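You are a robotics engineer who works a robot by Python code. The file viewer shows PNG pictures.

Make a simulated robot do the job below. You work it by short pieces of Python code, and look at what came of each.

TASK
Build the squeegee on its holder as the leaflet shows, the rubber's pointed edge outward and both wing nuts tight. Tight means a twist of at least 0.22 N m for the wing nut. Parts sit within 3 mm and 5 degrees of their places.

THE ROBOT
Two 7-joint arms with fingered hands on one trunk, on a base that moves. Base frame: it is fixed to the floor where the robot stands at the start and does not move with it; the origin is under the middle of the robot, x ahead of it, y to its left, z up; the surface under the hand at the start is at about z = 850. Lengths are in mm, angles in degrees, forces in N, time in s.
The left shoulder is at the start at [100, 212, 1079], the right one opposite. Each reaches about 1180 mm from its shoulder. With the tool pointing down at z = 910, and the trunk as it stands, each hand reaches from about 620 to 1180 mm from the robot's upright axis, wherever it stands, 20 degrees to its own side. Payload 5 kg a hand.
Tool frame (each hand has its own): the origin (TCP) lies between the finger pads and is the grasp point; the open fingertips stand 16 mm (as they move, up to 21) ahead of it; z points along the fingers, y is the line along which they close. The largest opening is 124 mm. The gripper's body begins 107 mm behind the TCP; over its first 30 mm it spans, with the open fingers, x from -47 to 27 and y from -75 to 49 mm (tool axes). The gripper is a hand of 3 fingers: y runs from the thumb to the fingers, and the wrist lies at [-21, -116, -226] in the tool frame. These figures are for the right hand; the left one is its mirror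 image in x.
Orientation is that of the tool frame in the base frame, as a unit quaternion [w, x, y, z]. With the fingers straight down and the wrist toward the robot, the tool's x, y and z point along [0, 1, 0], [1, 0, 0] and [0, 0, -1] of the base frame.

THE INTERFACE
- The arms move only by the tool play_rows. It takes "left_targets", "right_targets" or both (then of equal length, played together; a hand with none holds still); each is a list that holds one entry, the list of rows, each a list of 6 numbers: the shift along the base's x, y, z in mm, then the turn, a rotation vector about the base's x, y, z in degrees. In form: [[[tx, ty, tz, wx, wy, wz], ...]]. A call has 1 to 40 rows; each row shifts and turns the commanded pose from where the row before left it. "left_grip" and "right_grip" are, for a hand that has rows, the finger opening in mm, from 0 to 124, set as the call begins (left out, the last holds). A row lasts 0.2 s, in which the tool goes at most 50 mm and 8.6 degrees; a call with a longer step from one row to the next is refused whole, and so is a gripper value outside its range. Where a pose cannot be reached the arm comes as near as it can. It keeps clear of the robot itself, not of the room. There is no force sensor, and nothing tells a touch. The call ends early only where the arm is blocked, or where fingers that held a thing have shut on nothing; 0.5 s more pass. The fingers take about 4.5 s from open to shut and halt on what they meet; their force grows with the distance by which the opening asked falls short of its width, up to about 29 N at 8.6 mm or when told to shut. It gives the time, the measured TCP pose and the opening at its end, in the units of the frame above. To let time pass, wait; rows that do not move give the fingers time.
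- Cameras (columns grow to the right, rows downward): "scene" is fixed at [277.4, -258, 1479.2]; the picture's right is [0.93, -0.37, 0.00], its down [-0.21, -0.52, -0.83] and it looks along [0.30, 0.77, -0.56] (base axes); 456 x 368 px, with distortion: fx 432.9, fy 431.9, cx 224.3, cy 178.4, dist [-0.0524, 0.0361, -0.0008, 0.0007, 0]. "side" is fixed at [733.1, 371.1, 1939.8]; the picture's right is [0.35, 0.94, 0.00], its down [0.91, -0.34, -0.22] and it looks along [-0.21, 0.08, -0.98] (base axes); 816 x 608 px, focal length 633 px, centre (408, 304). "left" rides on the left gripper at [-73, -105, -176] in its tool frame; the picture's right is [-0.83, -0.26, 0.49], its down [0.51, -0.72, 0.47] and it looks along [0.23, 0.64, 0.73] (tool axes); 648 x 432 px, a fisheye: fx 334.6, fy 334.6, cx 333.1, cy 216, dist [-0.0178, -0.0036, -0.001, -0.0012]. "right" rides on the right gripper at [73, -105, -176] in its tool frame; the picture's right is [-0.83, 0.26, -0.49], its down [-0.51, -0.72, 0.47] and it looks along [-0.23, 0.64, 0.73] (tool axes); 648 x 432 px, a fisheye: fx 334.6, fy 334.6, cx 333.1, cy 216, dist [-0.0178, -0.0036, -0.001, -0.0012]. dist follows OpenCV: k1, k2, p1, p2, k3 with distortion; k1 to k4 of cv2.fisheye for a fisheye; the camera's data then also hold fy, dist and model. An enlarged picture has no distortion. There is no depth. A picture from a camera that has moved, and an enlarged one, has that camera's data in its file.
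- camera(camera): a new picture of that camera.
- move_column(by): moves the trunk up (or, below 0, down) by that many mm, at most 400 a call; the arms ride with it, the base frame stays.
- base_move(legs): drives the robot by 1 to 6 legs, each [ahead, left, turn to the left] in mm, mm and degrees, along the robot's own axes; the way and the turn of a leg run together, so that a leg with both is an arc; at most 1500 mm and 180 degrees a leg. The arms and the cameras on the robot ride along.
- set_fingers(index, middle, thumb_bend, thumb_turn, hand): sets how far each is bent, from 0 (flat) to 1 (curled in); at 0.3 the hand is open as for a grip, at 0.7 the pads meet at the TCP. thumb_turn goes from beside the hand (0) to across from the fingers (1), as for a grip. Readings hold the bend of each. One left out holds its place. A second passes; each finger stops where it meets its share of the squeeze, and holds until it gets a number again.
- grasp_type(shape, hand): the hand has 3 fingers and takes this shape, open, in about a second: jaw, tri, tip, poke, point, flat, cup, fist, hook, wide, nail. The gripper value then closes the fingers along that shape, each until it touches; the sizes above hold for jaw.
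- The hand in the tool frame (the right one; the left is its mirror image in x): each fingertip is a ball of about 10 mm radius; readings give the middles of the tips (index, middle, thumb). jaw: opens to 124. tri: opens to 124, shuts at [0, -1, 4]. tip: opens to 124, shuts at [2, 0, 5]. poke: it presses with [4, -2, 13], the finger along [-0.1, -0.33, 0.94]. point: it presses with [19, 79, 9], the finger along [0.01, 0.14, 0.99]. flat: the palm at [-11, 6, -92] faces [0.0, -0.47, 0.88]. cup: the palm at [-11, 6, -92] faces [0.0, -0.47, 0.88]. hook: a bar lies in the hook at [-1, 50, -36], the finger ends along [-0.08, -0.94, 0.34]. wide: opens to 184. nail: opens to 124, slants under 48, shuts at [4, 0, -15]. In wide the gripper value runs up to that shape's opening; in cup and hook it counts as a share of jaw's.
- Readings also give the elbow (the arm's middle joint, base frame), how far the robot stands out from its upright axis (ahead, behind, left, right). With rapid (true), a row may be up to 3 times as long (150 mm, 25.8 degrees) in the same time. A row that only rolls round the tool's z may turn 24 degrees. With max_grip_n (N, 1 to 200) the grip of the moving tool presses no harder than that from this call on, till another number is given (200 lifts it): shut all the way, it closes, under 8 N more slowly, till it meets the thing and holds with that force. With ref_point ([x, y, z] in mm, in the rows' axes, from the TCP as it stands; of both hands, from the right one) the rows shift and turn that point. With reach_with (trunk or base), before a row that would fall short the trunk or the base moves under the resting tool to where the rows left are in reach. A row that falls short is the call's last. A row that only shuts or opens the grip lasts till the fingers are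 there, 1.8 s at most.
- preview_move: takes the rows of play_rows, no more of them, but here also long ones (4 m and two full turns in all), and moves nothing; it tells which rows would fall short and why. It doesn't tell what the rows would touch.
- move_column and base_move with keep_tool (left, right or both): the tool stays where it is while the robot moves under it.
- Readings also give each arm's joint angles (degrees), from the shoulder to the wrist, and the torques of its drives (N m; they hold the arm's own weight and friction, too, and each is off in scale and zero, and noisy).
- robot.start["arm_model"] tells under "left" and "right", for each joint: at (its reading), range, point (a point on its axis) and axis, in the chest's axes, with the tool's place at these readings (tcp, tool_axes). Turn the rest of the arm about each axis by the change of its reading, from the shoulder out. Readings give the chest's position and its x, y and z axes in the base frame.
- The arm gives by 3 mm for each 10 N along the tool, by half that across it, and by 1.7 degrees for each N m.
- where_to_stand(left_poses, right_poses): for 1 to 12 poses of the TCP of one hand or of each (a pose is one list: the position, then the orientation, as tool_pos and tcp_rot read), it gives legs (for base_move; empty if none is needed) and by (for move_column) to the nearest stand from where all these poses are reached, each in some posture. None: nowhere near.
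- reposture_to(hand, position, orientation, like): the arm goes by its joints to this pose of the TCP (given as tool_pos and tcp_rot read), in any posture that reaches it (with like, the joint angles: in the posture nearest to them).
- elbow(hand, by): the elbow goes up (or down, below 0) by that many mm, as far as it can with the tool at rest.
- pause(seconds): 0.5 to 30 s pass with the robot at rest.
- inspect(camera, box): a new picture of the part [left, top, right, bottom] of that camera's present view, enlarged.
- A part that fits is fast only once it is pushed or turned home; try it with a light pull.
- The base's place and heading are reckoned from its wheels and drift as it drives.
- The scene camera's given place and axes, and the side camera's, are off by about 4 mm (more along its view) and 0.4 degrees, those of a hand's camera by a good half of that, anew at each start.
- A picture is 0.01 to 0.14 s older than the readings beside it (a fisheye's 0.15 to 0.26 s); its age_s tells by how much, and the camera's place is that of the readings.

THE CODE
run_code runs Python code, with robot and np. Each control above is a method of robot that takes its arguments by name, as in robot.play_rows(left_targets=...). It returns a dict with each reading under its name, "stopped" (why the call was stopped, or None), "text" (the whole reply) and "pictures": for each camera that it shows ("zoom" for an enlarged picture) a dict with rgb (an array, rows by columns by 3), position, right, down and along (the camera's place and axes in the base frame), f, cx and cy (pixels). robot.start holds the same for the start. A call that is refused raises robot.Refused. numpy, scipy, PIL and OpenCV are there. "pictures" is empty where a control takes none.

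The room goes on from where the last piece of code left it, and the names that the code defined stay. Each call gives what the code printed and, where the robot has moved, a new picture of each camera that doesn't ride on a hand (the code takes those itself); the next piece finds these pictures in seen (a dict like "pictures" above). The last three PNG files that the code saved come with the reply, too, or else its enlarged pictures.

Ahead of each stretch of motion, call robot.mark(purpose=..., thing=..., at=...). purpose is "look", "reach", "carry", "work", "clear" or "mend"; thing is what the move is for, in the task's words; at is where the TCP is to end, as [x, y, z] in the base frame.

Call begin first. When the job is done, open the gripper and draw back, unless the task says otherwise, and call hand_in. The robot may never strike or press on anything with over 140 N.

Request:
begin()

```text
The code runs in /workdir/runs/start0.
time: 0.0
left_tool_pos: [385.3, 565.2, 1140.9]
left_tcp_rot: [0.0, 0.707, 0.707, 0.0]
left_finger_gap: 123.7
left_shape: jaw
left_bend: [0.3, 0.3, 0.3, 0.97]
left_fingertips: [[-8.5, 70.8, 3.6], [16.3, 71.1, 4.9], [0.2, -72.2, 2.6]]
left_joint angles: [17.9, 73.4, 80.7, 123.3, 95.4, -115.1, 18.6]
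left_joint torques: [5.44, 33.6, 8.34, -1.27, -0.35, 1.56, 0.2]
left_elbow: [72.5, 680.7, 982.3]
right_tool_pos: [700.9, 116.0, 1088.6]
right_tcp_rot: [0.0, 0.708, 0.707, 0.0]
right_finger_gap: 123.7
right_shape: jaw
right_bend: [0.3, 0.3, 0.3, 0.97]
right_fingertips: [[9.5, 71.3, 3.9], [-16.8, 72.2, 4.4], [0.5, -71.9, 2.3]]
right_joint angles: [126.0, 13.0, -59.5, 104.6, 56.3, -115.2, 73.8]
right_joint torques: [45.95, -1.96, 17.72, -3.54, -1.26, 0.78, -0.9]
right_elbow: [574.9, -290.6, 1092.1]
trunk travel left (down, up): [-268.0, 296.0]
robot x, y, heading: [1.6, 0.8, -0.0]
stands out: [797.0, 298.0, 754.0, 369.0]
chest position: [83.6, -0.8, 1092.2]
chest axes: [[0.8038, 0.0, -0.5949], [0.0, 1.0, 0.0], [0.5949, 0.0, 0.8038]]
at 0 s; pictures: scene, side
```

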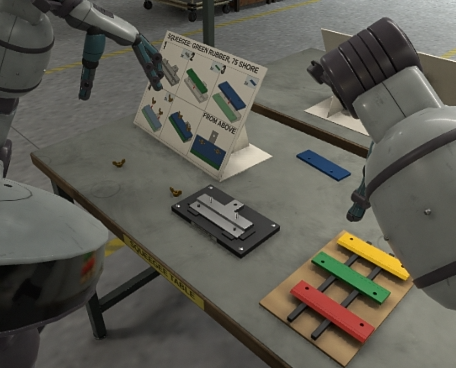

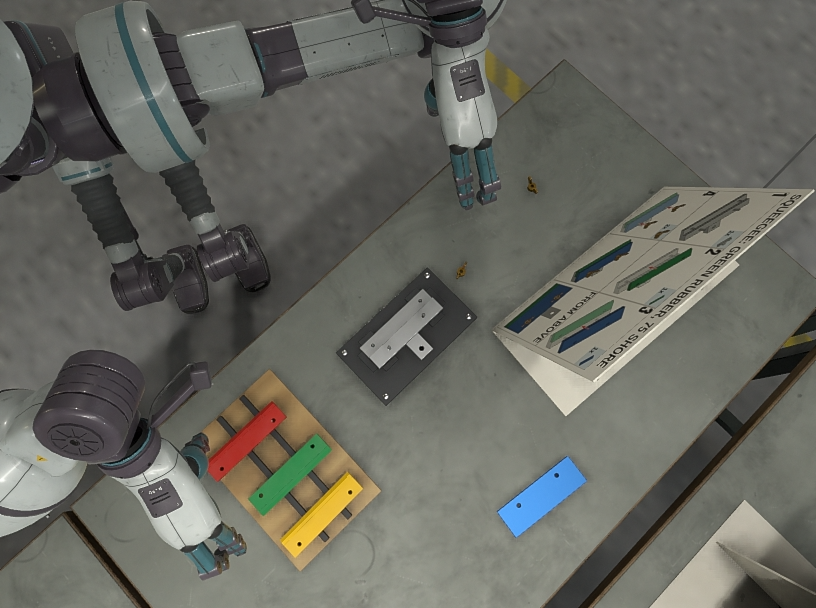

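```python
from PIL import Image
import cv2, json
print(robot.start.keys())
def save(p,name):
    Image.fromarray(np.asarray(p['rgb']).astype(np.uint8)).save(name)
r=robot.inspect(camera='scene',box=[125,20,285,190])
print(r['text'])
z=r['pictures']['zoom']; print({k:(v if k!='rgb' else v.shape) for k,v in z.items()})
save(z,'a.png')
r=robot.inspect(camera='side',box=[490,175,816,420]); save(r['pictures']['zoom'],'b.png')
r=robot.inspect(camera='side',box=[325,255,490,415]); save(r['pictures']['zoom'],'c.png')
print(robot.start['arm_model'])
```

```text
dict_keys(['stopped', 'text', 'time', 'left_tool_pos', 'left_tcp_rot', 'left_finger_gap', 'left_shape', 'left_bend', 'left_fingertips', 'left_joint angles', 'left_joint torques', 'left_elbow', 'right_tool_pos', 'right_tcp_rot', 'right_finger_gap', 'right_shape', 'right_bend', 'right_fingertips', 'right_joint angles', 'right_joint torques', 'right_elbow', 'trunk travel left (down, up)', 'robot x, y, heading', 'stands out', 'chest position', 'chest axes', 'pictures', 'arm_model'])
2.17 times; it has an f, cx and cy of its own
{'position': array([ 277.4, -258. , 1479.2]), 'right': array([ 0.9303, -0.3667,  0.    ]), 'down': array([-0.2065, -0.524 , -0.8263]), 'along': array([ 0.303 ,  0.7687, -0.5632]), 'f': 939.1, 'cx': 270.5, 'cy': 347.1, 'age_s': 0.023, 'rgb': (373, 456, 3)}
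{'left': {'at': [17.93, 73.35, 80.69, 123.27, 95.35, -115.1, 18.62], 'range': [[-66.0, 170.0], [-23.0, 147.0], [-147.0, 147.0], [2.0, 144.0], [-164.0, 164.0], [-115.0, 115.0], [-172.0, 172.0]], 'point': [[20.0, 128.0, 0.0], [20.0, 211.7, 0.0], [32.7, 349.2, -39.1], [57.3, 680.2, -96.3], [34.2, 673.7, 47.5], [-14.8, 586.8, 330.7], [37.9, 586.8, 315.1]], 'axis': [[0.0, -1.0, 0.0], [0.9514, 0.0, 0.3079], [-0.0882, -0.9581, 0.2726], [0.9866, -0.0464, 0.1563], [0.1631, 0.2892, -0.9433], [-0.0906, -0.9476, -0.3062], [-0.9589, -0.0001, 0.2839]], 'slides': [False, False, False, False, False, False, False], 'tcp': [212.4, 565.5, 218.4], 'tool_axes': [[-0.0001, 1.0, 0.0], [0.8038, 0.0001, 0.5949], [0.5949, 0.0001, -0.8038]]}, 'right': {'at': [126.01, 12.99, -59.49, 104.61, 56.29, -115.17, 73.79], 'range': [[-66.0, 170.0], [-23.0, 147.0], [-147.0, 147.0], [2.0, 144.0], [-164.0, 164.0], [-115.0, 115.0], [-172.0, 172.0]], 'point': [[20.0, -127.9, 0.0], [20.0, -211.7, 0.0], [133.1, -244.0, 82.2], [392.0, -289.1, 292.9], [370.6, -166.5, 368.9], [269.7, 94.5, 477.9], [322.4, 94.5, 462.3]], 'axis': [[0.0, -1.0, 0.0], [0.5879, 0.0, -0.8089], [0.7882, -0.2247, 0.5729], [-0.5988, -0.4946, 0.6299], [-0.336, 0.8691, 0.363], [0.2724, -0.2793, 0.9208], [0.9589, 0.0, -0.2837]], 'slides': [False, False, False, False, False, False, False], 'tcp': [496.9, 115.8, 365.5], 'tool_axes': [[0.0001, 1.0, 0.0001], [0.8037, -0.0001, 0.5951], [0.5951, 0.0, -0.8037]]}}
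at 0 s; pictures: a.png, b.png, c.png
```

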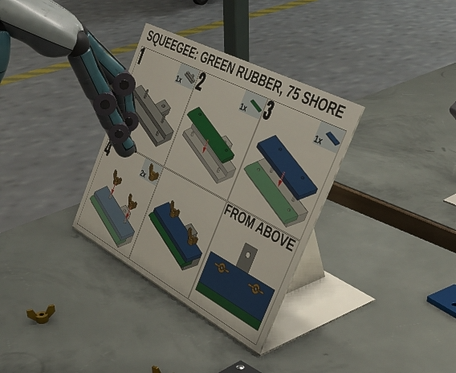

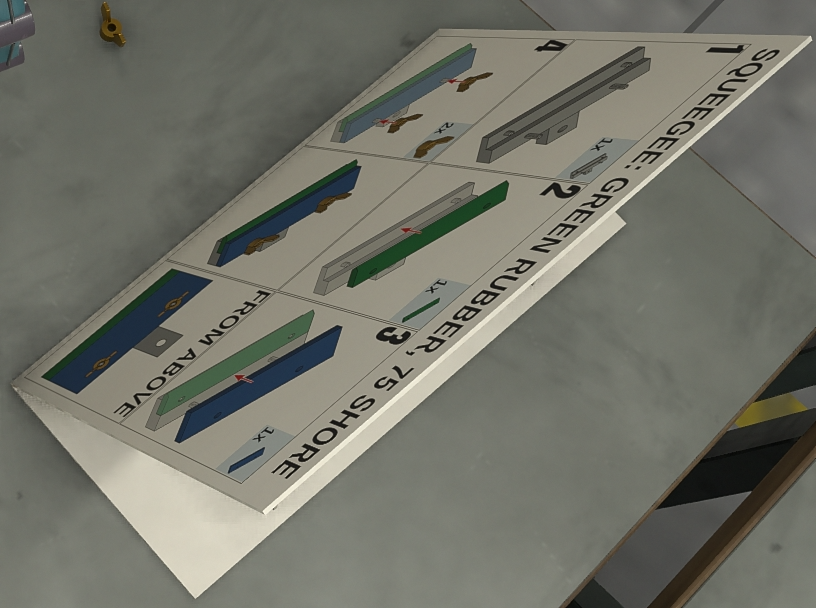

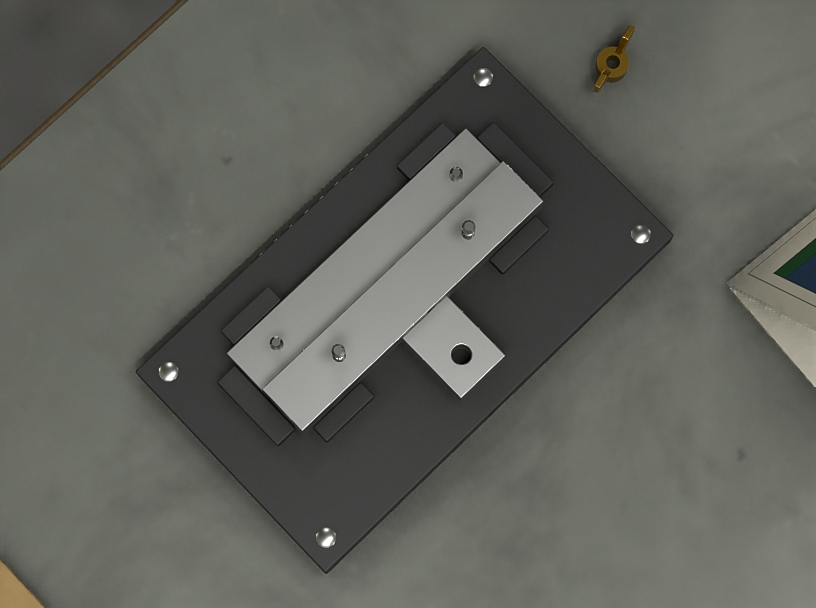

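```python
Z={}
def zoom(cam,box,name):
    r=robot.inspect(camera=cam,box=box); p=r['pictures']['zoom']; Z[name]=p; save(p,name+'.png'); return p
zoom('scene',[150,45,226,110],'l1')
zoom('scene',[190,65,266,130],'l2')
zoom('scene',[160,105,236,178],'l3')
```

```text
at 0 s; pictures: l1.png, l2.png, l3.png
```

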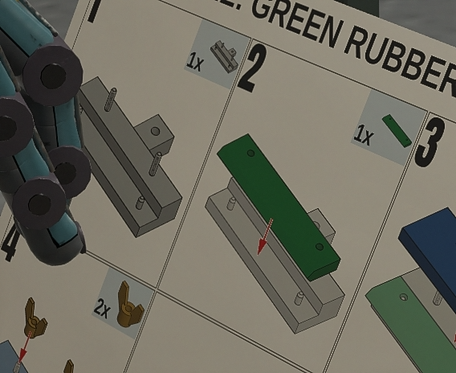

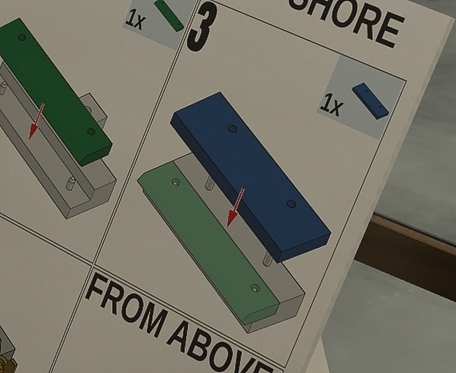

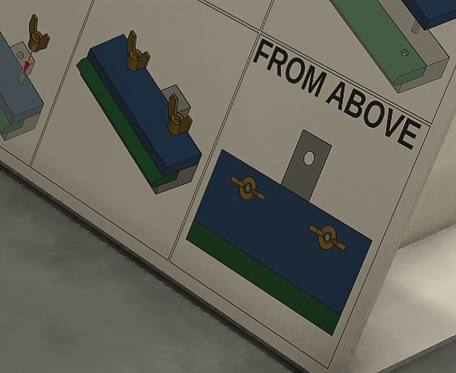

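```python
zoom('scene',[185,185,261,246],'hs')
zoom('scene',[305,240,395,312],'gs')
zoom('side',[235,425,345,525],'gt')
```

```text
at 0 s; pictures: hs.png, gs.png, gt.png
```

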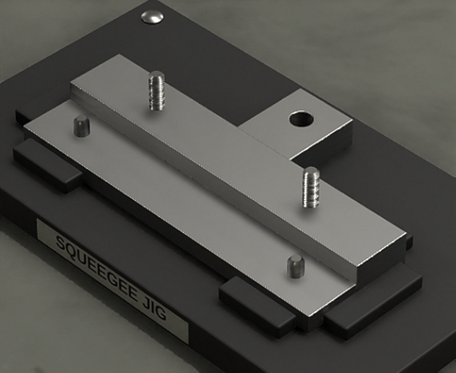

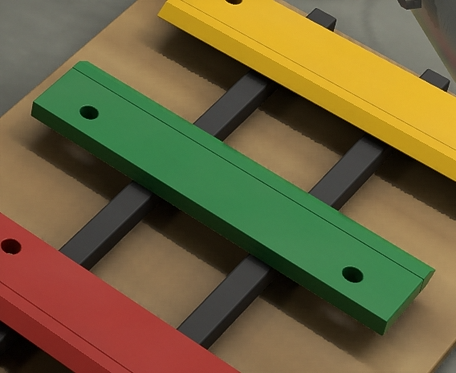

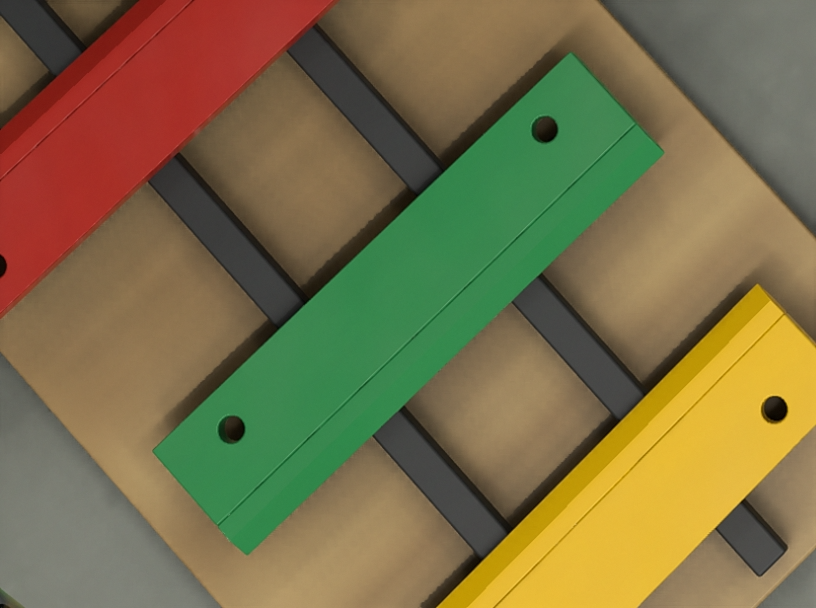

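```python
zoom('scene',[285,135,361,196],'bs')
zoom('scene',[108,145,188,210],'ns')
zoom('side',[475,447,611,548],'bt')
```

```text
at 0 s; pictures: bs.png, ns.png, bt.png
```

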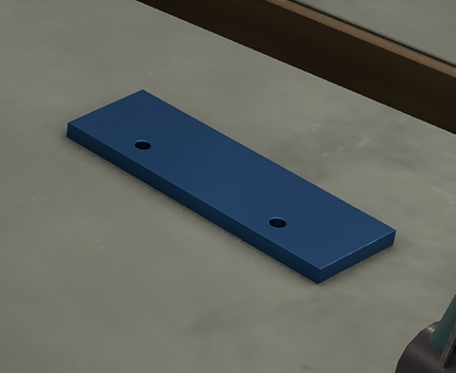

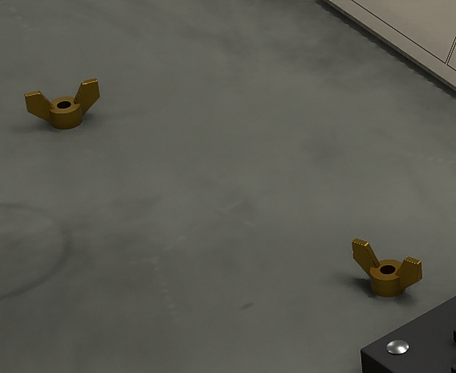

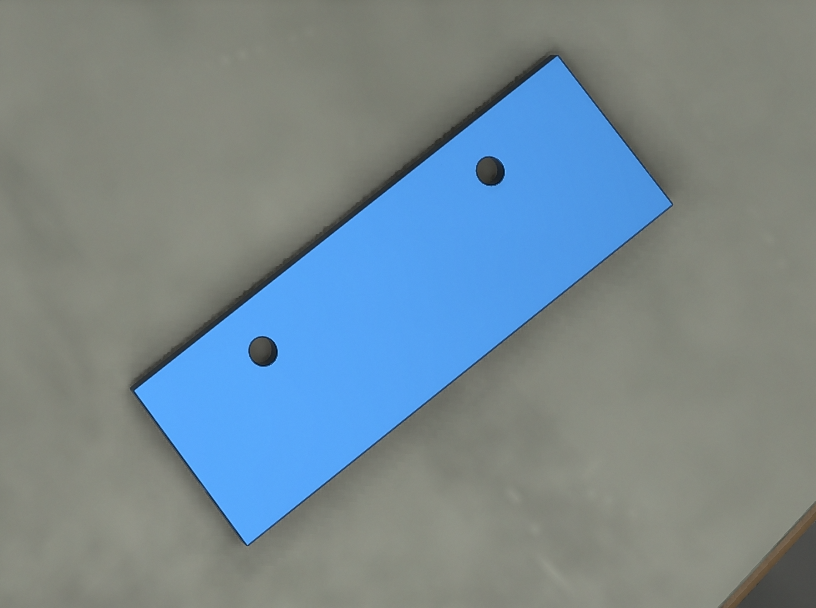

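```python
np.set_printoptions(precision=2,suppress=True)
def ray(p,uv):
    u,v=uv
    f=p['f']; fy=p.get('fy',f)
    x=(u-p['cx'])/f; y=(v-p['cy'])/fy
    if 'dist' in p and p['dist'] is not None:
        K=np.array([[f,0,p['cx']],[0,fy,p['cy']],[0,0,1.]])
        pt=np.array([[[u,v]]],float)
        if 'fish' in str(p.get('model','')):
            x,y=cv2.fisheye.undistortPoints(pt,K,np.array(p['dist'],float))[0,0]
        else:
            x,y=cv2.undistortPoints(pt,K,np.array(p['dist'],float))[0,0]
    d=np.array(p['right'])*x+np.array(p['down'])*y+np.array(p['along'])
    return np.array(p['position'],float),d/np.linalg.norm(d)
def tri(*rays):
    A=np.zeros((3,3));b=np.zeros(3)
    for o,d in rays:
        M=np.eye(3)-np.outer(d,d);A+=M;b+=M@o
    X=np.linalg.solve(A,b)
    return X,[round(float(np.linalg.norm(np.cross(X-o,d))),2) for o,d in rays]
def onz(p,uv,z):
    o,d=ray(p,uv);return o+d*(z-o[2])/d[2]
def proj(p,X):
    X=np.atleast_2d(np.array(X,float))-np.array(p['position'])
    c=np.linalg.solve(np.array([p['right'],p['down'],p['along']]).T,X.T).T
    f=p['f']; fy=p.get('fy',f)
    K=np.array([[f,0,p['cx']],[0,fy,p['cy']],[0,0,1.]])
    if p.get('dist') is not None:
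        if 'fish' in str(p.get('model','')):
            return cv2.fisheye.projectPoints(c.reshape(-1,1,3),np.zeros(3),np.zeros(3),K,np.array(p['dist'],float))[0].reshape(-1,2)
        return cv2.projectPoints(c.reshape(-1,1,3),np.zeros(3),np.zeros(3),K,np.array(p['dist'],float))[0].reshape(-1,2)
    return np.c_[f*c[:,0]/c[:,2]+p['cx'],fy*c[:,1]/c[:,2]+p['cy']]
zoom('side',[335,278,471,379],'ht')
zoom('side',[430,175,566,285],'nt')
def T(a,ua,b,ub,name):
    X,e=tri(ray(Z[a],ua),ray(Z[b],ub));print(name,X,e);return X
g1=T('gs',(89,113),'gt',(544,129),'g hole1')
g2=T('gs',(352,274),'gt',(231,429),'g hole2')
print(np.linalg.norm(g1-g2))
T('gs',(34,102),'gt',(572,53),'g corner')
T('gs',(388,322),'gt',(153,452),'g corner')
T('gs',(435,270),'gt',(248,554),'g tip')
b1=T('bs',(142.5,145),'bt',(490,171),'b hole1')
b2=T('bs',(277.5,222),'bt',(263,351),'b hole2')
print(np.linalg.norm(b1-b2))
T('bs',(68,123),'bt',(558,55),'b c')
T('bs',(142,90),'bt',(672,205),'b c')
T('bs',(396,231),'bt',(247,545),'b c')
T('bs',(320,269),'bt',(134,390),'b c')
print({k:(v if k!='rgb' else v.shape) for k,v in robot.start['pictures']['scene'].items()})
```

```text
g hole1 [674.76 226.29 876.96] [2.2, 2.2]
g hole2 [719.51 124.01 876.41] [2.31, 2.31]
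111.64133695992845
g corner [658.33 239.64 876.46] [2.16, 2.16]
g corner [718.08 102.52 875.52] [2.07, 2.07]
g tip [751.53 117.54 871.96] [2.07, 2.07]
b hole1 [858.36 585.7  863.74] [1.9, 1.9]
b hole2 [880.36 509.35 863.37] [1.86, 1.86]
79.45582912834534
b c [836.59 615.53 863.43] [1.81, 1.81]
b c [883.87 628.87 863.55] [2.01, 2.01]
b c [925.25 486.21 862.11] [1.66, 1.66]
b c [877.66 472.81 862.61] [1.83, 1.83]
{'position': array([ 277.4, -258. , 1479.2]), 'right': array([ 0.93, -0.37,  0.  ]), 'down': array([-0.21, -0.52, -0.83]), 'along': array([ 0.3 ,  0.77, -0.56]), 'f': 432.9, 'cx': 224.3, 'cy': 178.4, 'fy': 431.9, 'dist': array([-0.05,  0.04, -0.  ,  0.  ,  0.  ]), 'model': 'radial', 'age_s': 0.023, 'rgb': (368, 456, 3)}
at 0 s; pictures: ht.png, nt.png
```

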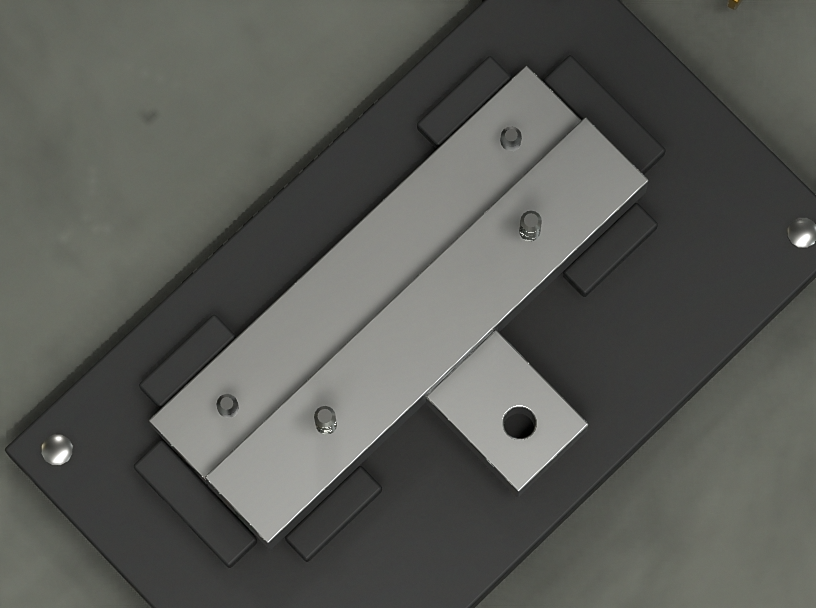

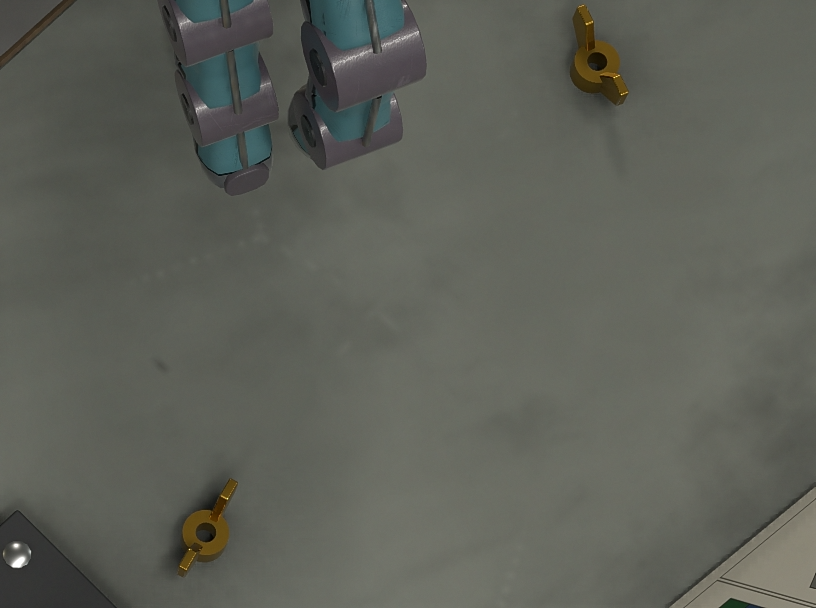

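```python
p1=T('hs',(81.5,119),'ht',(511,136),'pin1 top')
p2=T('hs',(295.5,259),'ht',(227,404),'pin2 top')
s1=T('hs',(156,75),'ht',(531,219),'stud1 top')
s2=T('hs',(311,171),'ht',(324,415),'stud2 top')
print(np.linalg.norm(p1-p2),np.linalg.norm(s1-s2))
T('hs',(24,128),'ht',(527,66),'low c')
T('hs',(309,316),'ht',(150,421),'low c')
T('hs',(70,83),'ht',(586,119),'hi c')
T('hs',(118,54),'ht',(648,181),'hi c')
T('hs',(406,235),'ht',(268,542),'hi c')
T('hs',(357,266),'ht',(207,478),'hi c')
T('hs',(301,119),'ht',(519.5,422),'handle hole')
T('hs',(152,16),'ht',(803,232),'rivet')
n1=T('ns',(65,104),'nt',(597,61),'nut1')
n2=T('ns',(387.5,269),'nt',(206,532),'nut2')
T('ns',(32,94),'nt',(582,13),'nut1 w')
T('ns',(90,81),'nt',(620,96),'nut1 w')
T('ns',(360,242),'nt',(231,488),'nut2 w')
T('ns',(413,261),'nt',(185,566),'nut2 w')
L=robot.camera(camera='left')['pictures']['left'];R=robot.camera(camera='right')['pictures']['right']
save(L,'L.png');save(R,'R.png')
print({k:(v if k!='rgb' else v.shape) for k,v in L.items()})
```

```text
pin1 top [507.78 477.44 883.85] [2.46, 2.46]
pin2 top [552.21 375.47 882.95] [2.55, 2.55]
stud1 top [535.74 472.57 900.21] [2.23, 2.23]
stud2 top [567.58 399.4  899.92] [2.26, 2.26]
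111.22741187100985 79.79282226805188
low c [488.54 489.71 876.24] [2.23, 2.23]
low c [548.11 353.43 876.24] [2.51, 2.51]
hi c [510.65 499.25 884.61] [2.55, 2.55]
hi c [533.74 509.35 885.17] [2.7, 2.7]
hi c [593.17 372.99 883.23] [2.26, 2.26]
hi c [570.2  363.18 883.96] [2.51, 2.51]
handle hole [585.61 450.85 881.04] [2.32, 2.32]
rivet [560.94 547.41 870.98] [2.36, 2.36]
nut1 [375.41 744.79 867.18] [2.31, 2.31]
nut2 [479.66 566.11 865.29] [2.44, 2.44]
nut1 w [361.3  743.45 876.67] [2.36, 2.36]
nut1 w [390.13 745.04 875.6 ] [4.26, 4.26]
nut2 w [471.18 577.13 874.3 ] [2.28, 2.28]
nut2 w [488.98 554.62 874.45] [3.39, 3.39]
{'position': array([ 280.9,  492.2, 1316.3]), 'right': array([-0.26, -0.83, -0.49]), 'down': array([-0.72,  0.51, -0.47]), 'along': array([ 0.64,  0.23, -0.73]), 'f': 334.6, 'cx': 333.1, 'cy': 216.0, 'fy': 334.6, 'dist': array([-0.02, -0.  , -0.  , -0.  ]), 'model': 'fisheye', 'age_s': 0.168, 'rgb': (432, 648, 3)}
at 0 s; pictures: L.png, R.png
```

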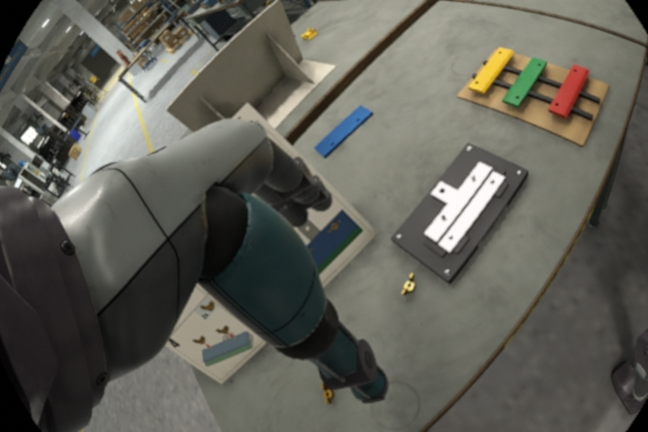

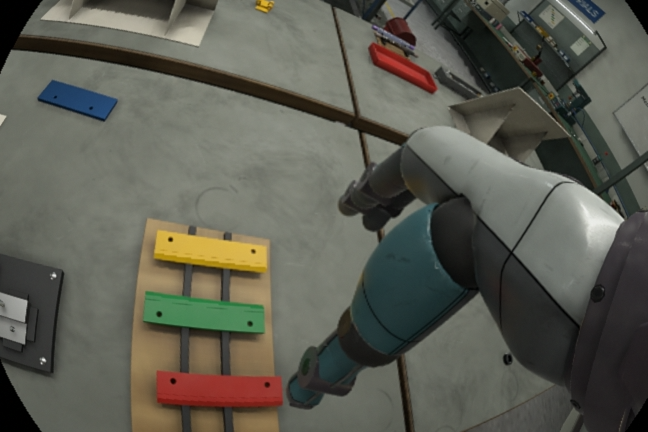

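```python
p=zoom('left',[385,140,535,285],'hL'); print({k:(v if k!='rgb' else v.shape) for k,v in p.items()})
zoom('left',[460,35,610,135],'gL')
zoom('right',[135,220,295,415],'gR')
```

```text
{'position': array([ 280.9,  492.2, 1316.3]), 'right': array([-0.26, -0.83, -0.49]), 'down': array([-0.72,  0.51, -0.47]), 'along': array([ 0.64,  0.23, -0.73]), 'f': 1166.9, 'cx': -182.6, 'cy': 339.0, 'age_s': 0.168, 'rgb': (648, 648, 3)}
at 0 s; pictures: hL.png, gL.png, gR.png
```

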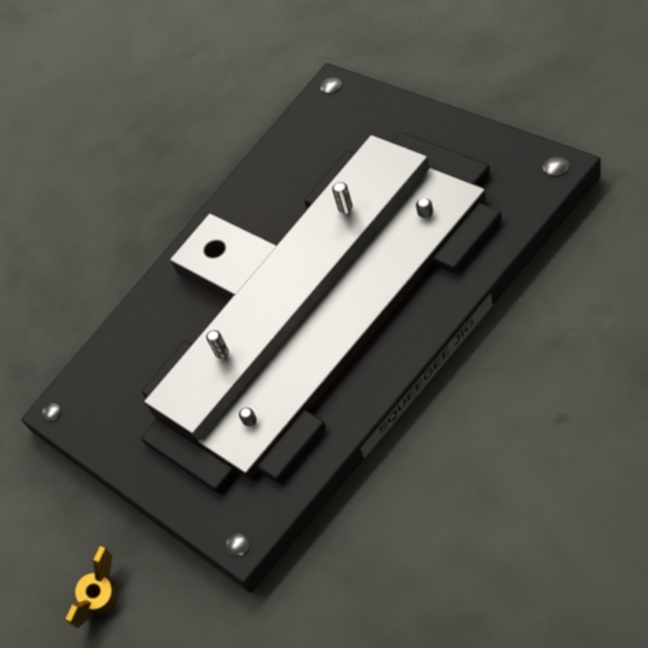

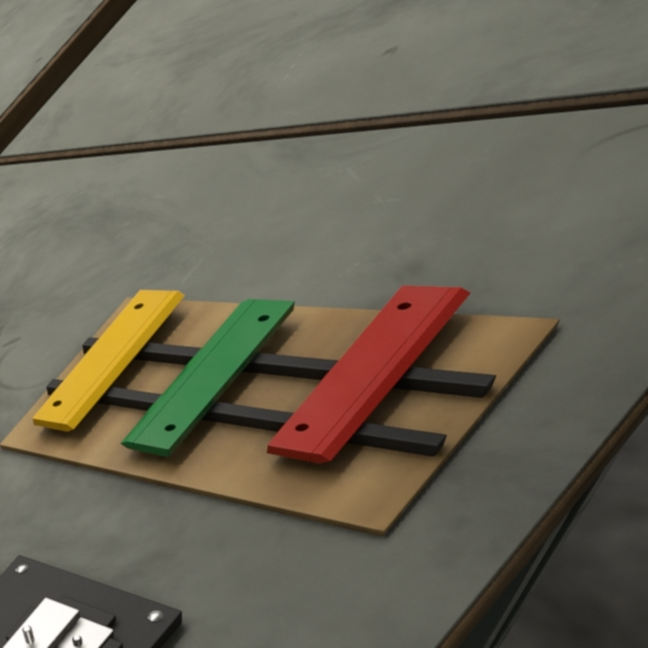

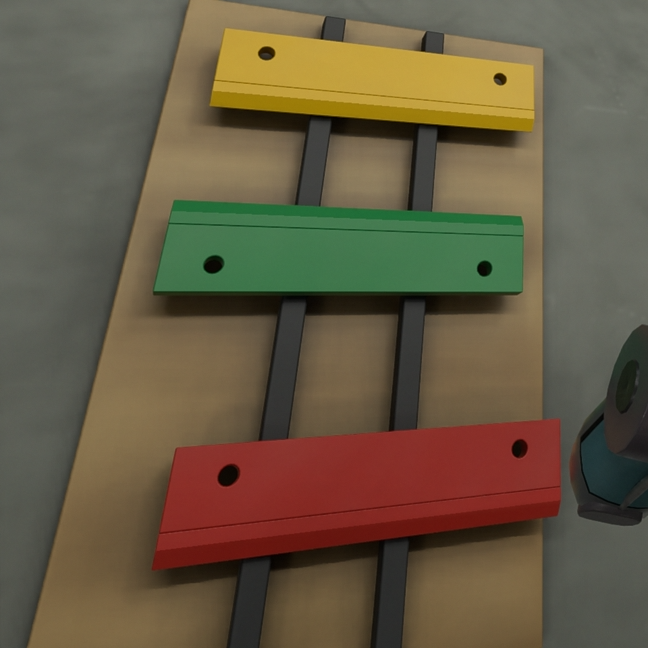

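```python
zoom('left',[290,95,398,167],'bL')
zoom('right',[24,64,132,136],'bR')
zoom('scene',[65,15,175,105],'fing')
```

```text
at 0 s; pictures: bL.png, bR.png, fing.png
```

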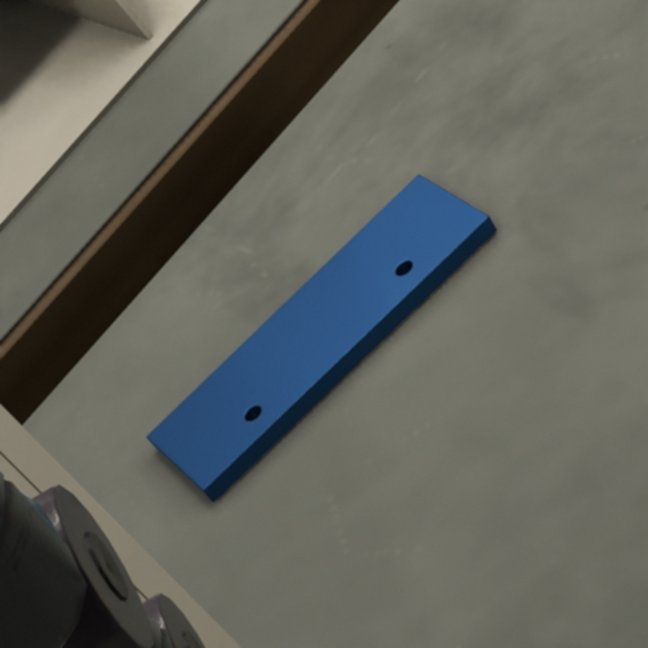

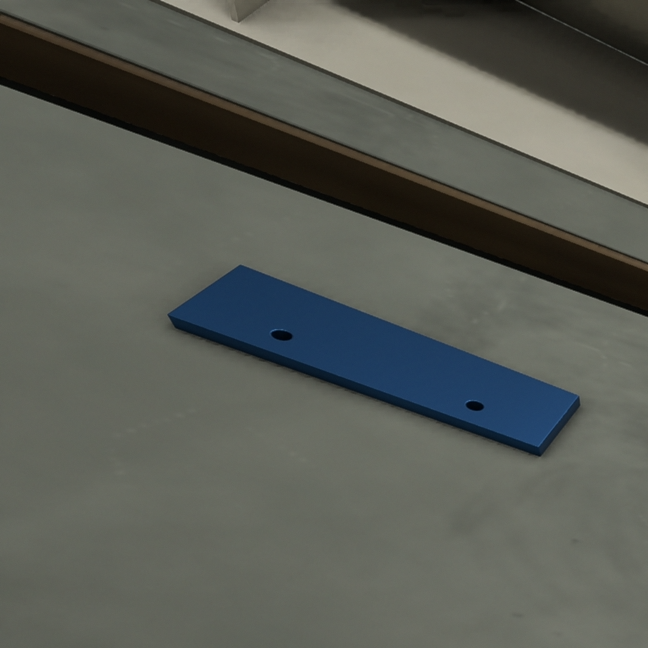

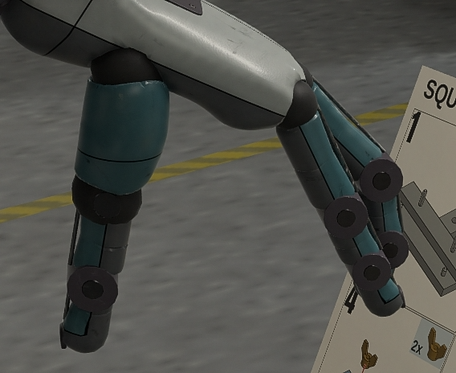

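```python
from scipy.spatial.transform import Rotation as Rot
from scipy.optimize import least_squares
CAM={}
for k in ['hs','gs','bs','ns','l1','l2','l3','fing']: Z[k]['cam']='scene'
for k in ['ht','gt','bt','nt']: Z[k]['cam']='side'
for k in ['hL','gL','bL']: Z[k]['cam']='left'
for k in ['gR','bR']: Z[k]['cam']='right'
def zoom(cam,box,name):
    r=robot.inspect(camera=cam,box=[int(round(b)) for b in box]); p=dict(r['pictures']['zoom']); p['cam']=cam; Z[name]=p; save(p,name+'.png'); return p
OBS={
'g1':{'gs':(89,113),'gt':(544,129),'gL':(169.5,427.5),'gR':(213.5,264)},
'g2':{'gs':(352,274),'gt':(231,429),'gL':(263.5,318),'gR':(484.5,268.5)},
'gc1':{'gs':(34,102),'gt':(572,53),'gR':(153,292)},
'gc2':{'gs':(388,322),'gt':(153,452),'gR':(523.5,290),'gL':(294,301)},
'gt2':{'gs':(435,270),'gt':(248,554),'gR':(522,216)},
'gt1':{'gt':(663,152),'gR':(174,200),'gL':(121,444)},
'y1':{'gt':(774.5,409),'gL':(56.5,403.5),'gR':(266.5,53)},
'r1':{'gs':(11,246.5),'gL':(301.5,427.5),'gR':(229,475)},
'b1':{'bs':(142.5,145),'bt':(490,171),'bL':(252.5,413),'bR':(281.5,334.5)},
'b2':{'bs':(277.5,222),'bt':(263,351),'bL':(403.5,268),'bR':(474.5,405.5)},
'bc1':{'bs':(68,123),'bt':(558,55),'bL':(204,489),'bR':(168,316)},
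'bc2':{'bs':(142,90),'bt':(672,205),'bL':(147,437),'bR':(240,265)},
'bc3':{'bs':(396,231),'bt':(247,545),'bL':(419,175),'bR':(580,397)},
'bc4':{'bs':(320,269),'bt':(134,390),'bL':(490,216),'bR':(540,447)},
'bb4':{'bs':(318,284),'bL':(497,230),'bR':(541,456)},
'bb1':{'bs':(66,137),'bL':(213,502),'bR':(176,327)},
'p1':{'hs':(81.5,119),'ht':(511,136),'hL':(246,413)},
'p2':{'hs':(295.5,259),'ht':(227,404),'hL':(423,203)},
's1':{'hs':(156,75),'ht':(531,219),'hL':(213.5,336)},
's2':{'hs':(311,171),'ht':(324,415),'hL':(339,187.5)},
'lc1':{'hs':(24,128),'ht':(527,66),'hL':(247,473)},
'lc2':{'hs':(309,316),'ht':(150,421),'hL':(485,189)},
'hc1':{'hs':(70,83),'ht':(586,119),'hL':(193,433)},
'hc2':{'hs':(118,54),'ht':(648,181),'hL':(145,402)},
'hc3':{'hs':(406,235),'ht':(268,542),'hL':(372,135)},
'hc4':{'hs':(357,266),'ht':(207,478),'hL':(426,157)},
'hh':{'hs':(301,119),'ht':(519.5,422),'hL':(214,249)},
'rv':{'hs':(152,16),'ht':(803,232),'hL':(51,411)},
'n1':{'ns':(65,104),'nt':(597,61)},
'n2':{'ns':(387.5,269),'nt':(206,532),'hL':(92.5,591)},
}
SAMEZ=[['g1','g2','gc1','gc2','y1','r1'],['b1','b2','bc1','bc2','bc3','bc4'],['p1','p2'],['s1','s2'],['lc1','lc2'],['hc1','hc2','hc3','hc4'],['n1','n2'],['bb1','bb4']]
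cams=['scene','side','left','right']
COR={c:np.zeros(6) for c in cams}
def corr(p,c=None):
    c=COR[p['cam']] if c is None else c
    M=np.array([p['right'],p['down'],p['along']],float).T
    U,_,Vt=np.linalg.svd(M);M=U@Vt
    M2=M@Rot.from_rotvec(np.radians(c[3:])).as_matrix()
    q=dict(p);q['position']=np.array(p['position'])+M@c[:3];q['right'],q['down'],q['along']=M2.T
    return q
KNOWN=[]  # (picture, uv, X, sigma_mm)
def bundle(verbose=True):
    names=list(OBS)
    X0=np.array([tri(*[ray(corr(Z[k]),uv) for k,uv in OBS[n].items()])[0] for n in names])
    def res(x):
        C={c:x[6*i:6*i+6] for i,c in enumerate(cams)};X=dict(zip(names,x[24:].reshape(-1,3)))
        r=[];Q={}
        for n in names:
            for k,uv in OBS[n].items():
                if k not in Q:Q[k]=corr(Z[k],C[Z[k]['cam']])
                r+=list((proj(Q[k],X[n])[0]-uv)/0.8)
        for k,uv,P,s in KNOWN:
            o,d=ray(corr(Z[k],C[Z[k]['cam']]),uv); r+=list(np.cross(P-o,d)/s)
        for g in SAMEZ:
            zs=np.array([X[n][2] for n in g]);r+=list((zs-zs.mean())/0.15)
        for c in cams:
            s=np.array([2.5,2.5,4,.25,.25,.25])*(1 if c in('scene','side') else .55)
            r+=list(C[c]/s)
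        return np.array(r)
    s=least_squares(res,np.r_[np.concatenate([COR[c] for c in cams]),X0.ravel()],loss='soft_l1',f_scale=2)
    for i,c in enumerate(cams):COR[c]=s.x[6*i:6*i+6]
    P=dict(zip(names,s.x[24:].reshape(-1,3)))
    if verbose:
        print('rms',np.sqrt(np.mean(s.fun**2)));print(COR)
        for n in names:print(n,P[n])
    return P
P=bundle()
Z['S0']=dict(robot.start['pictures']['scene'],cam='scene');Z['T0']=dict(robot.start['pictures']['side'],cam='side')
def T(*a):
    X,e=tri(*[ray(corr(Z[a[i]]),a[i+1]) for i in range(0,len(a)-1,2)]);print(a[-1],X,e);return X
T('S0',(168,30),'T0',(814,189),'leaf top L');T('S0',(267,68),'T0',(596,381),'leaf top R')
T('S0',(133,124),'T0',(665,187),'leaf bot L');T('S0',(220,181),'T0',(494,329),'leaf bot R');T('S0',(272,156),'T0',(567,415),'leaf foot')
T('S0',(31,152),'T0',(565,60),'table corner')
```

```text
rms 0.5549367376156062
{'scene': array([ 4.08,  1.81,  0.92, -0.23,  0.08, -0.18]), 'side': array([-0.52,  0.92,  3.28, -0.03, -0.16,  0.13]), 'left': array([ 0.13,  0.92, -2.03, -0.04,  0.09,  0.07]), 'right': array([-0.02, -0.87, -1.75,  0.09, -0.03,  0.17])}
g1 [675.83 221.35 875.44]
g2 [720.22 119.1  875.49]
gc1 [659.14 234.53 875.35]
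gc2 [718.69  97.74 875.38]
gt2 [752.   112.57 871.71]
gt1 [692.46 248.95 871.52]
y1 [765.76 255.45 875.42]
r1 [613.95 174.55 875.41]
b1 [859.59 580.46 859.87]
b2 [881.42 504.   859.86]
bc1 [837.76 609.91 859.79]
bc2 [884.96 623.45 859.78]
bc3 [925.84 480.54 859.68]
bc4 [878.54 467.11 859.79]
bb4 [879.01 467.2  852.07]
bb1 [838.12 610.35 852.08]
p1 [509.46 472.71 880.13]
p2 [553.81 370.64 880.13]
s1 [537.34 467.76 896.79]
s2 [569.12 394.7  896.81]
lc1 [490.2  484.75 873.12]
lc2 [549.63 348.45 873.29]
hc1 [512.37 494.38 881.05]
hc2 [535.45 504.53 881.1 ]
hc3 [594.62 367.86 881.05]
hc4 [571.7  358.26 881.11]
hh [587.16 445.96 877.77]
rv [562.65 542.45 867.19]
n1 [377.23 740.77 861.26]
n2 [481.45 561.45 861.2 ]
leaf top L [ 603.14 1015.   1116.75] [0.84, 0.84]
leaf top R [ 739.14  625.37 1114.26] [0.17, 0.17]
leaf bot L [460.46 971.74 850.56] [0.27, 0.27]
leaf bot R [598.42 576.07 855.25] [2.02, 2.02]
leaf foot [776.38 636.49 854.65] [0.44, 0.44]
table corner [156.29 904.57 851.96] [0.6, 0.6]
at 0 s; pictures: none, as the robot has not moved
```

```python
AM=robot.start['arm_model']
def chest(st): return np.array(st['chest position'],float),np.array(st['chest axes'],float).T
def fk(hand,q,ch,full=False):
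    m=AM[hand];Rm=np.eye(3);t=np.zeros(3);pts=[];axs=[]
    for i in range(7):
        a=np.array(m['axis'][i],float);a/=np.linalg.norm(a);p=np.array(m['point'][i])
        pts.append(Rm@p+t);axs.append(Rm@a)
        Ri=Rot.from_rotvec(a*np.radians(q[i]-m['at'][i])).as_matrix()
        t=Rm@(p-Ri@p)+t;Rm=Rm@Ri
    c,C=ch
    pos=C@(Rm@np.array(m['tcp'])+t)+c;Rt=C@Rm@np.array(m['tool_axes']).T
    if full:return pos,Rt,np.array([C@p+c for p in pts]),np.array([C@a for a in axs])
    return pos,Rt
def Rdown(h):
    h=np.radians(h);y=np.array([np.cos(h),np.sin(h),0]);z=np.array([0,0,-1.]);return np.array([np.cross(y,z),y,z]).T
def ik(hand,pos,Rt,q0,ch,w=0.02):
    lo,hi=np.array(AM[hand]['range']).T
    q0=np.clip(q0,lo+.01,hi-.01)
    def f(q):
        p,Rr=fk(hand,q,ch)
        return np.r_[p-pos,np.degrees(Rot.from_matrix(Rr@Rt.T).as_rotvec())*3,(q-q0)*w]
    s=least_squares(f,q0,bounds=(lo,hi),max_nfev=60)
    return s.x,np.linalg.norm(s.fun[:6])
st=robot.start;ch0=chest(st)
for h in('left','right'):
    p,Rr,pts,ax=fk(h,st[h+'_joint angles'],ch0,True);print(p,Rr,pts,ax,sep='\n')
def q2R(q):return Rot.from_quat([q[1],q[2],q[3],q[0]]).as_matrix()
def R2q(Rm):
    q=Rot.from_matrix(Rm).as_quat();return [float(q[3]),float(q[0]),float(q[1]),float(q[2])]
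def pose(pos,h):return [float(x) for x in pos]+R2q(Rdown(h))
gC=np.array([703,172,890.]);hC=np.array([527,420,890.]);bC=np.array([882,545,870.])
print(robot.where_to_stand(right_poses=[pose(gC,-66.5),pose(hC,113.5),pose(bC,-74)])['text'])
print(robot.where_to_stand(right_poses=[pose(gC,113.5),pose(hC,-66.5),pose(bC,106)])['text'])
r=robot.preview_move(right_targets=[[[2,56,-120,0,0,-66.5],[0,0,-90,0,0,0],[0,0,70,0,0,0],[-176,248,0,0,0,180],[0,0,-70,0,0,0]]]);print(r['text'])
print(r.keys())
```

```text
[ 384.25  564.28 1141.52]
[[ 0.  1. -0.]
 [ 1. -0.  0.]
 [ 0. -0. -1.]]
[[  99.68  127.2  1080.3 ]
 [  99.68  210.9  1080.3 ]
 [  86.64  348.44 1041.44]
 [  72.44  679.49  981.11]
 [ 139.46  672.79 1110.41]
 [ 268.59  585.49 1367.04]
 [ 301.65  585.49 1323.13]]
[[ 0.   -1.    0.  ]
 [ 0.95  0.   -0.32]
 [ 0.09 -0.96  0.27]
 [ 0.89 -0.05 -0.46]
 [-0.43  0.29 -0.85]
 [-0.26 -0.95 -0.19]
 [-0.6  -0.    0.8 ]]
[ 700.5   114.77 1090.15]
[[ 0.  1. -0.]
 [ 1. -0. -0.]
 [-0. -0. -1.]]
[[  99.68 -128.7  1080.3 ]
 [  99.68 -212.5  1080.3 ]
 [ 239.48 -244.82 1079.07]
 [ 572.93 -289.98 1094.34]
 [ 601.   -167.38 1168.14]
 [ 584.87   93.65 1315.74]
 [ 617.92   93.61 1271.83]]
[[ 0.   -1.    0.  ]
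 [-0.01  0.   -1.  ]
 [ 0.97 -0.22 -0.01]
 [-0.11 -0.49  0.86]
 [-0.05  0.87  0.49]
 [ 0.77 -0.28  0.58]
 [ 0.6  -0.   -0.8 ]]
legs: [[225.0, 300.0, 0.0]]
by: 0.0
legs: [[225.0, 225.0, 0.0]]
by: 0.0
every row is in reach
right fingertips at the last pose, as now bent (base frame): [[491.0, 481.0, 875.0], [513.0, 492.0, 874.0], [556.0, 354.0, 877.0]]
dict_keys(['stopped', 'text', 'every row is in reach', 'right fingertips at the last pose, as now bent (base frame)', 'pictures'])
at 0 s; pictures: scene, side
```

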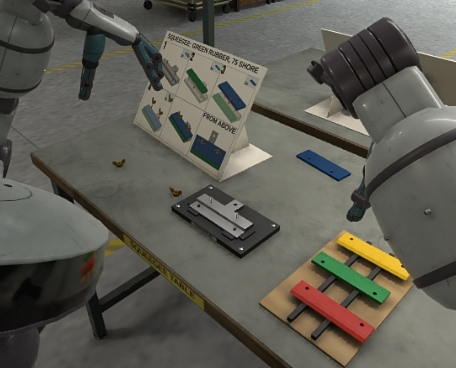

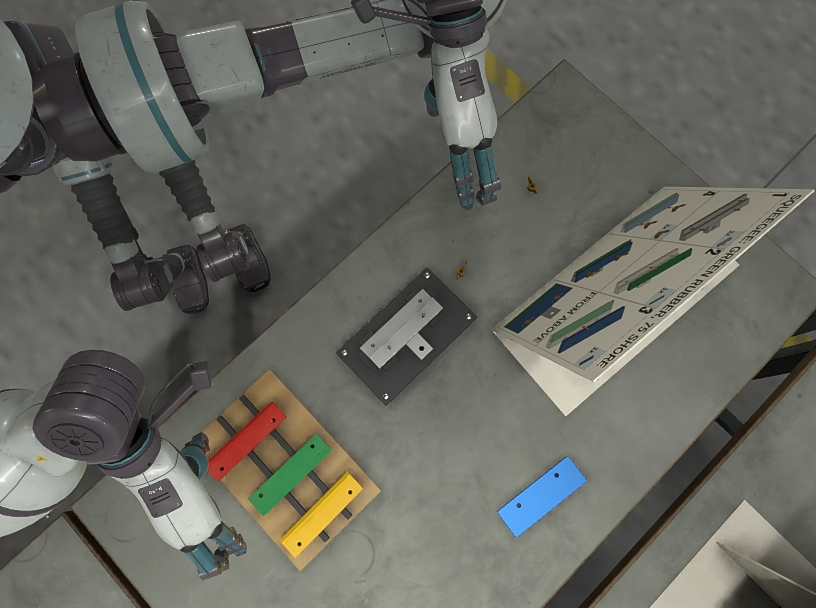

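```python
from scipy.interpolate import PchipInterpolator
ST=robot.start
CMD={h:(np.array(ST[h+'_tool_pos'],float),q2R(ST[h+'_tcp_rot'])) for h in('left','right')}
def Rhat(h,a=0,b=0):  # heading, tilt about tool x, tilt about tool y
    return Rdown(h)@Rot.from_euler('XY',[a,b],degrees=True).as_matrix()
def hab(Rm,near=0):
    e=Rot.from_matrix(Rdown(0).T@Rm).as_euler('ZXY',degrees=True);h=-e[0]
    h+=360*round((near-h)/360);return np.array([h,e[1],e[2]])
HEAD={'left':0.,'right':0.}
def meas(hand,s=None):
    s=s or ST;return np.array(s[hand+'_tool_pos'],float),q2R(s[hand+'_tcp_rot'])
def cur(hand):return np.r_[CMD[hand][0],hab(CMD[hand][1],HEAD[hand])]
def plan(hand,wps,v=35,w=7.5,n=None,ease=True):
    W=[cur(hand)]+[np.r_[np.array(x,float),np.zeros(6-len(x))] for x in wps];W=np.array(W)
    d=np.diff(W,axis=0);dt=np.maximum(np.maximum(np.linalg.norm(d[:,:3],axis=1)/v,np.linalg.norm(d[:,3:],axis=1)/w),1e-3)
    t=np.r_[0,np.cumsum(dt)];f=PchipInterpolator(t,W)
    tt=np.linspace(0,t[-1],600);D=np.diff(f(tt),axis=0)
    s=np.r_[0,np.cumsum(np.maximum(np.maximum(np.linalg.norm(D[:,:3],axis=1)/v,np.linalg.norm(D[:,3:],axis=1)/w),1e-9))]
    N=n or int(np.ceil(s[-1]+(2 if ease and s[-1]>1 else 0)))
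    wt=np.ones(N)
    if ease and N>2: wt=np.minimum(1,np.minimum(np.arange(1,N+1),np.arange(N,0,-1))/3)
    ss=np.r_[0,np.cumsum(wt)]/wt.sum()*s[-1]
    Q=f(np.interp(ss,s,tt));return Q
def rows_of(Q):
    return [[float(x) for x in np.r_[b[:3]-a[:3],np.degrees(Rot.from_matrix(Rhat(*b[3:])@Rhat(*a[3:]).T).as_rotvec())]] for a,b in zip(Q[:-1],Q[1:])]
LOG=[]
def tips(hand,s=None):
    s=s or ST;p,Rm=meas(hand,s);return np.array(s[hand+'_fingertips'])@Rm.T+p
def show(hand):
    p,Rm=meas(hand);print(hand,'t',ST['time'],'meas',p,hab(Rm,HEAD[hand]),'cmd',cur(hand),'gap',ST[hand+'_finger_gap'],'stopped',ST['stopped'])
    print('  tips',ST[hand+'_fingertips'],'bend',ST[hand+'_bend']);print('  q',ST[hand+'_joint angles'],'tau',ST[hand+'_joint torques'],'elbow',ST[hand+'_elbow'],'chest',ST['chest position'])
def play(Qs,grips={},quiet=False,**kw):
    global ST
    a={}
    for h,Q in Qs.items():
        a[h+'_targets']=[rows_of(Q)]
        if grips.get(h) is not None:a[h+'_grip']=float(grips[h])
    r=robot.play_rows(**a,**kw);ST=r;LOG.append({k:v for k,v in r.items() if k!='pictures'})
    for h,Q in Qs.items():
        HEAD[h]=Q[-1][3];CMD[h]=(Q[-1][:3].copy(),Rhat(*Q[-1][3:]))
        if r['stopped']:CMD[h]=meas(h);print(r['text'])
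        if not quiet:show(h)
    return r
def go(hand,wps,grip=None,v=35,w=7.5,n=None,ease=True,quiet=False,**kw):
    return play({hand:plan(hand,wps,v,w,n,ease)},{hand:grip},quiet,**kw)
def grip(hand,g,n=1,**kw):
    return play({hand:np.array([cur(hand)]*(n+1))},{hand:g},**kw)
def prev(hand,wps,**kw):
    Q=plan(hand,wps,**kw);r=robot.preview_move(**{hand+'_targets':[rows_of(Q)]});print(len(Q)-1,'rows:',r['text']);return Q
def upd(r):
    global ST
    ST=r;LOG.append({k:v for k,v in r.items() if k!='pictures'});return r
def unit(a):return a/np.linalg.norm(a)
def hd(a):return np.degrees(np.arctan2(a[1],a[0]))
def dirn(h):return np.array([np.cos(np.radians(h)),np.sin(np.radians(h)),0])
gv=unit((P['gc1']-P['gc2']+P['gt1']-P['gt2'])*[1,1,0]);gu=np.array([gv[1],-gv[0],0]);print(hd(gu))
gB=(P['gc1']+P['gc2'])/2
for n in['g1','g2','gt1','gt2','gc1']:print(n,(P[n]-gB)@gu,(P[n]-gB)@gv)
print('bevel start',(onz(corr(Z['gR']),(171.5,212),875.4)-gB)@gu,'line',(onz(corr(Z['gR']),(169,223),875.4)-gB)@gu)
hv=unit((P['lc1']-P['lc2']+P['hc1']-P['hc4']+P['hc2']-P['hc3'])*[1,1,0]);hu=np.array([hv[1],-hv[0],0]);print(hd(hu))
hB=(P['hc1']+P['hc4'])/2
for n in['p1','p2','s1','s2','lc1','hc2','hc3','hh']:print(n,(P[n]-hB)@hu,(P[n]-hB)@hv)
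for a in [('hs',(423,277),'ht',(229,566),'hL',(401,132),'end block'),('hs',(340,327),'ht',(135,467),'hL',(489,165),'end block'),('hs',(219,288),'ht',(217,316),'hL',(453,267),'front block')]:
    X=T(*a);print((X-hB)@hu,(X-hB)@hv)
tgt=gB+gu*20;tgt[2]=915
Q=prev('right',[[*(tgt[:2]),960,hd(gu)-90+6],[*tgt,hd(gu)-90]])
robot.mark(purpose='reach',thing='green rubber',at=[float(tgt[0]),float(tgt[1]),868.])
upd(robot.grasp_type(shape='wide',hand='right'));show('right')
play({'right':Q},{'right':168})
```

```text
23.554602269009546
g1 10.07147910480532 55.8442030526298
g2 9.897726912282534 -55.6307798274228
gt1 36.34954376686757 74.50030381530074
gt2 36.42219465138457 -74.31652775049596
gc1 0.036325442258499985 74.59555621596064
bevel start 30.5595614965358 line 26.094751402132417
23.506676325974947
p1 -11.366565054650884 55.53928798641839
p2 -11.405659347760942 -55.75733245773712
s1 12.229777769195962 39.877041390176515
s2 12.228083409457511 -39.79714151205478
lc1 -24.227932023720367 74.25320637017771
hc2 25.16259160862607 74.34478756333102
hc3 24.906490904241885 -74.57682061746823
hh 49.21576930851504 0.011437665004336172
end block [595.86 355.41 870.97] [0.07, 0.09, 0.05]
21.080688237908888 -86.49333814825651
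end block [559.17 340.51 872.06] [1.34, 1.21, 0.22]
-18.505649409122466 -85.52059907350672
front block [527.32 376.25 870.71] [0.15, 0.17, 0.18]
-33.46019086608511 -40.04690475914115
12 rows: every row is in reach
right fingertips at the last pose, as now bent (base frame): [[744.0, 112.0, 912.0], [722.0, 102.0, 911.0], [679.0, 240.0, 914.0]]
right t 0.9 meas [ 700.9  116.  1088.7] [-0.08  0.    0.  ] cmd [ 700.9   116.   1088.6    -0.08    0.      0.  ] gap 181.5 stopped None
  tips [[9.7, 100.9, -17.2], [-15.8, 98.7, -16.0], [1.4, -102.8, -18.0]] bend [0.16, 0.18, 0.0, 1.0]
  q [126.0, 13.0, -59.5, 104.6, 56.3, -115.2, 73.8] tau [45.37, -2.19, 17.63, -3.51, -1.01, 0.86, -0.79] elbow [574.9, -290.6, 1092.1] chest [83.6, -0.8, 1092.2]
right t 3.8 meas [708.5 173.8 914.6] [-66.23   0.06   0.25] cmd [707.25 174.13 915.   -66.45   0.     0.  ] gap 167.7 stopped None
  tips [[8.5, 93.0, -10.7], [-16.2, 93.9, -11.3], [-0.4, -96.0, -12.5]] bend [0.2, 0.2, 0.0, 1.0]
  q [141.3, -1.8, -99.9, 84.9, 86.9, -113.2, 147.9] tau [47.21, 2.12, 17.06, -7.25, -0.65, -0.9, -0.84] elbow [561.6, -160.1, 1194.8] chest [84.0, 0.6, 1092.7]
at 4 s; pictures: scene, side
```

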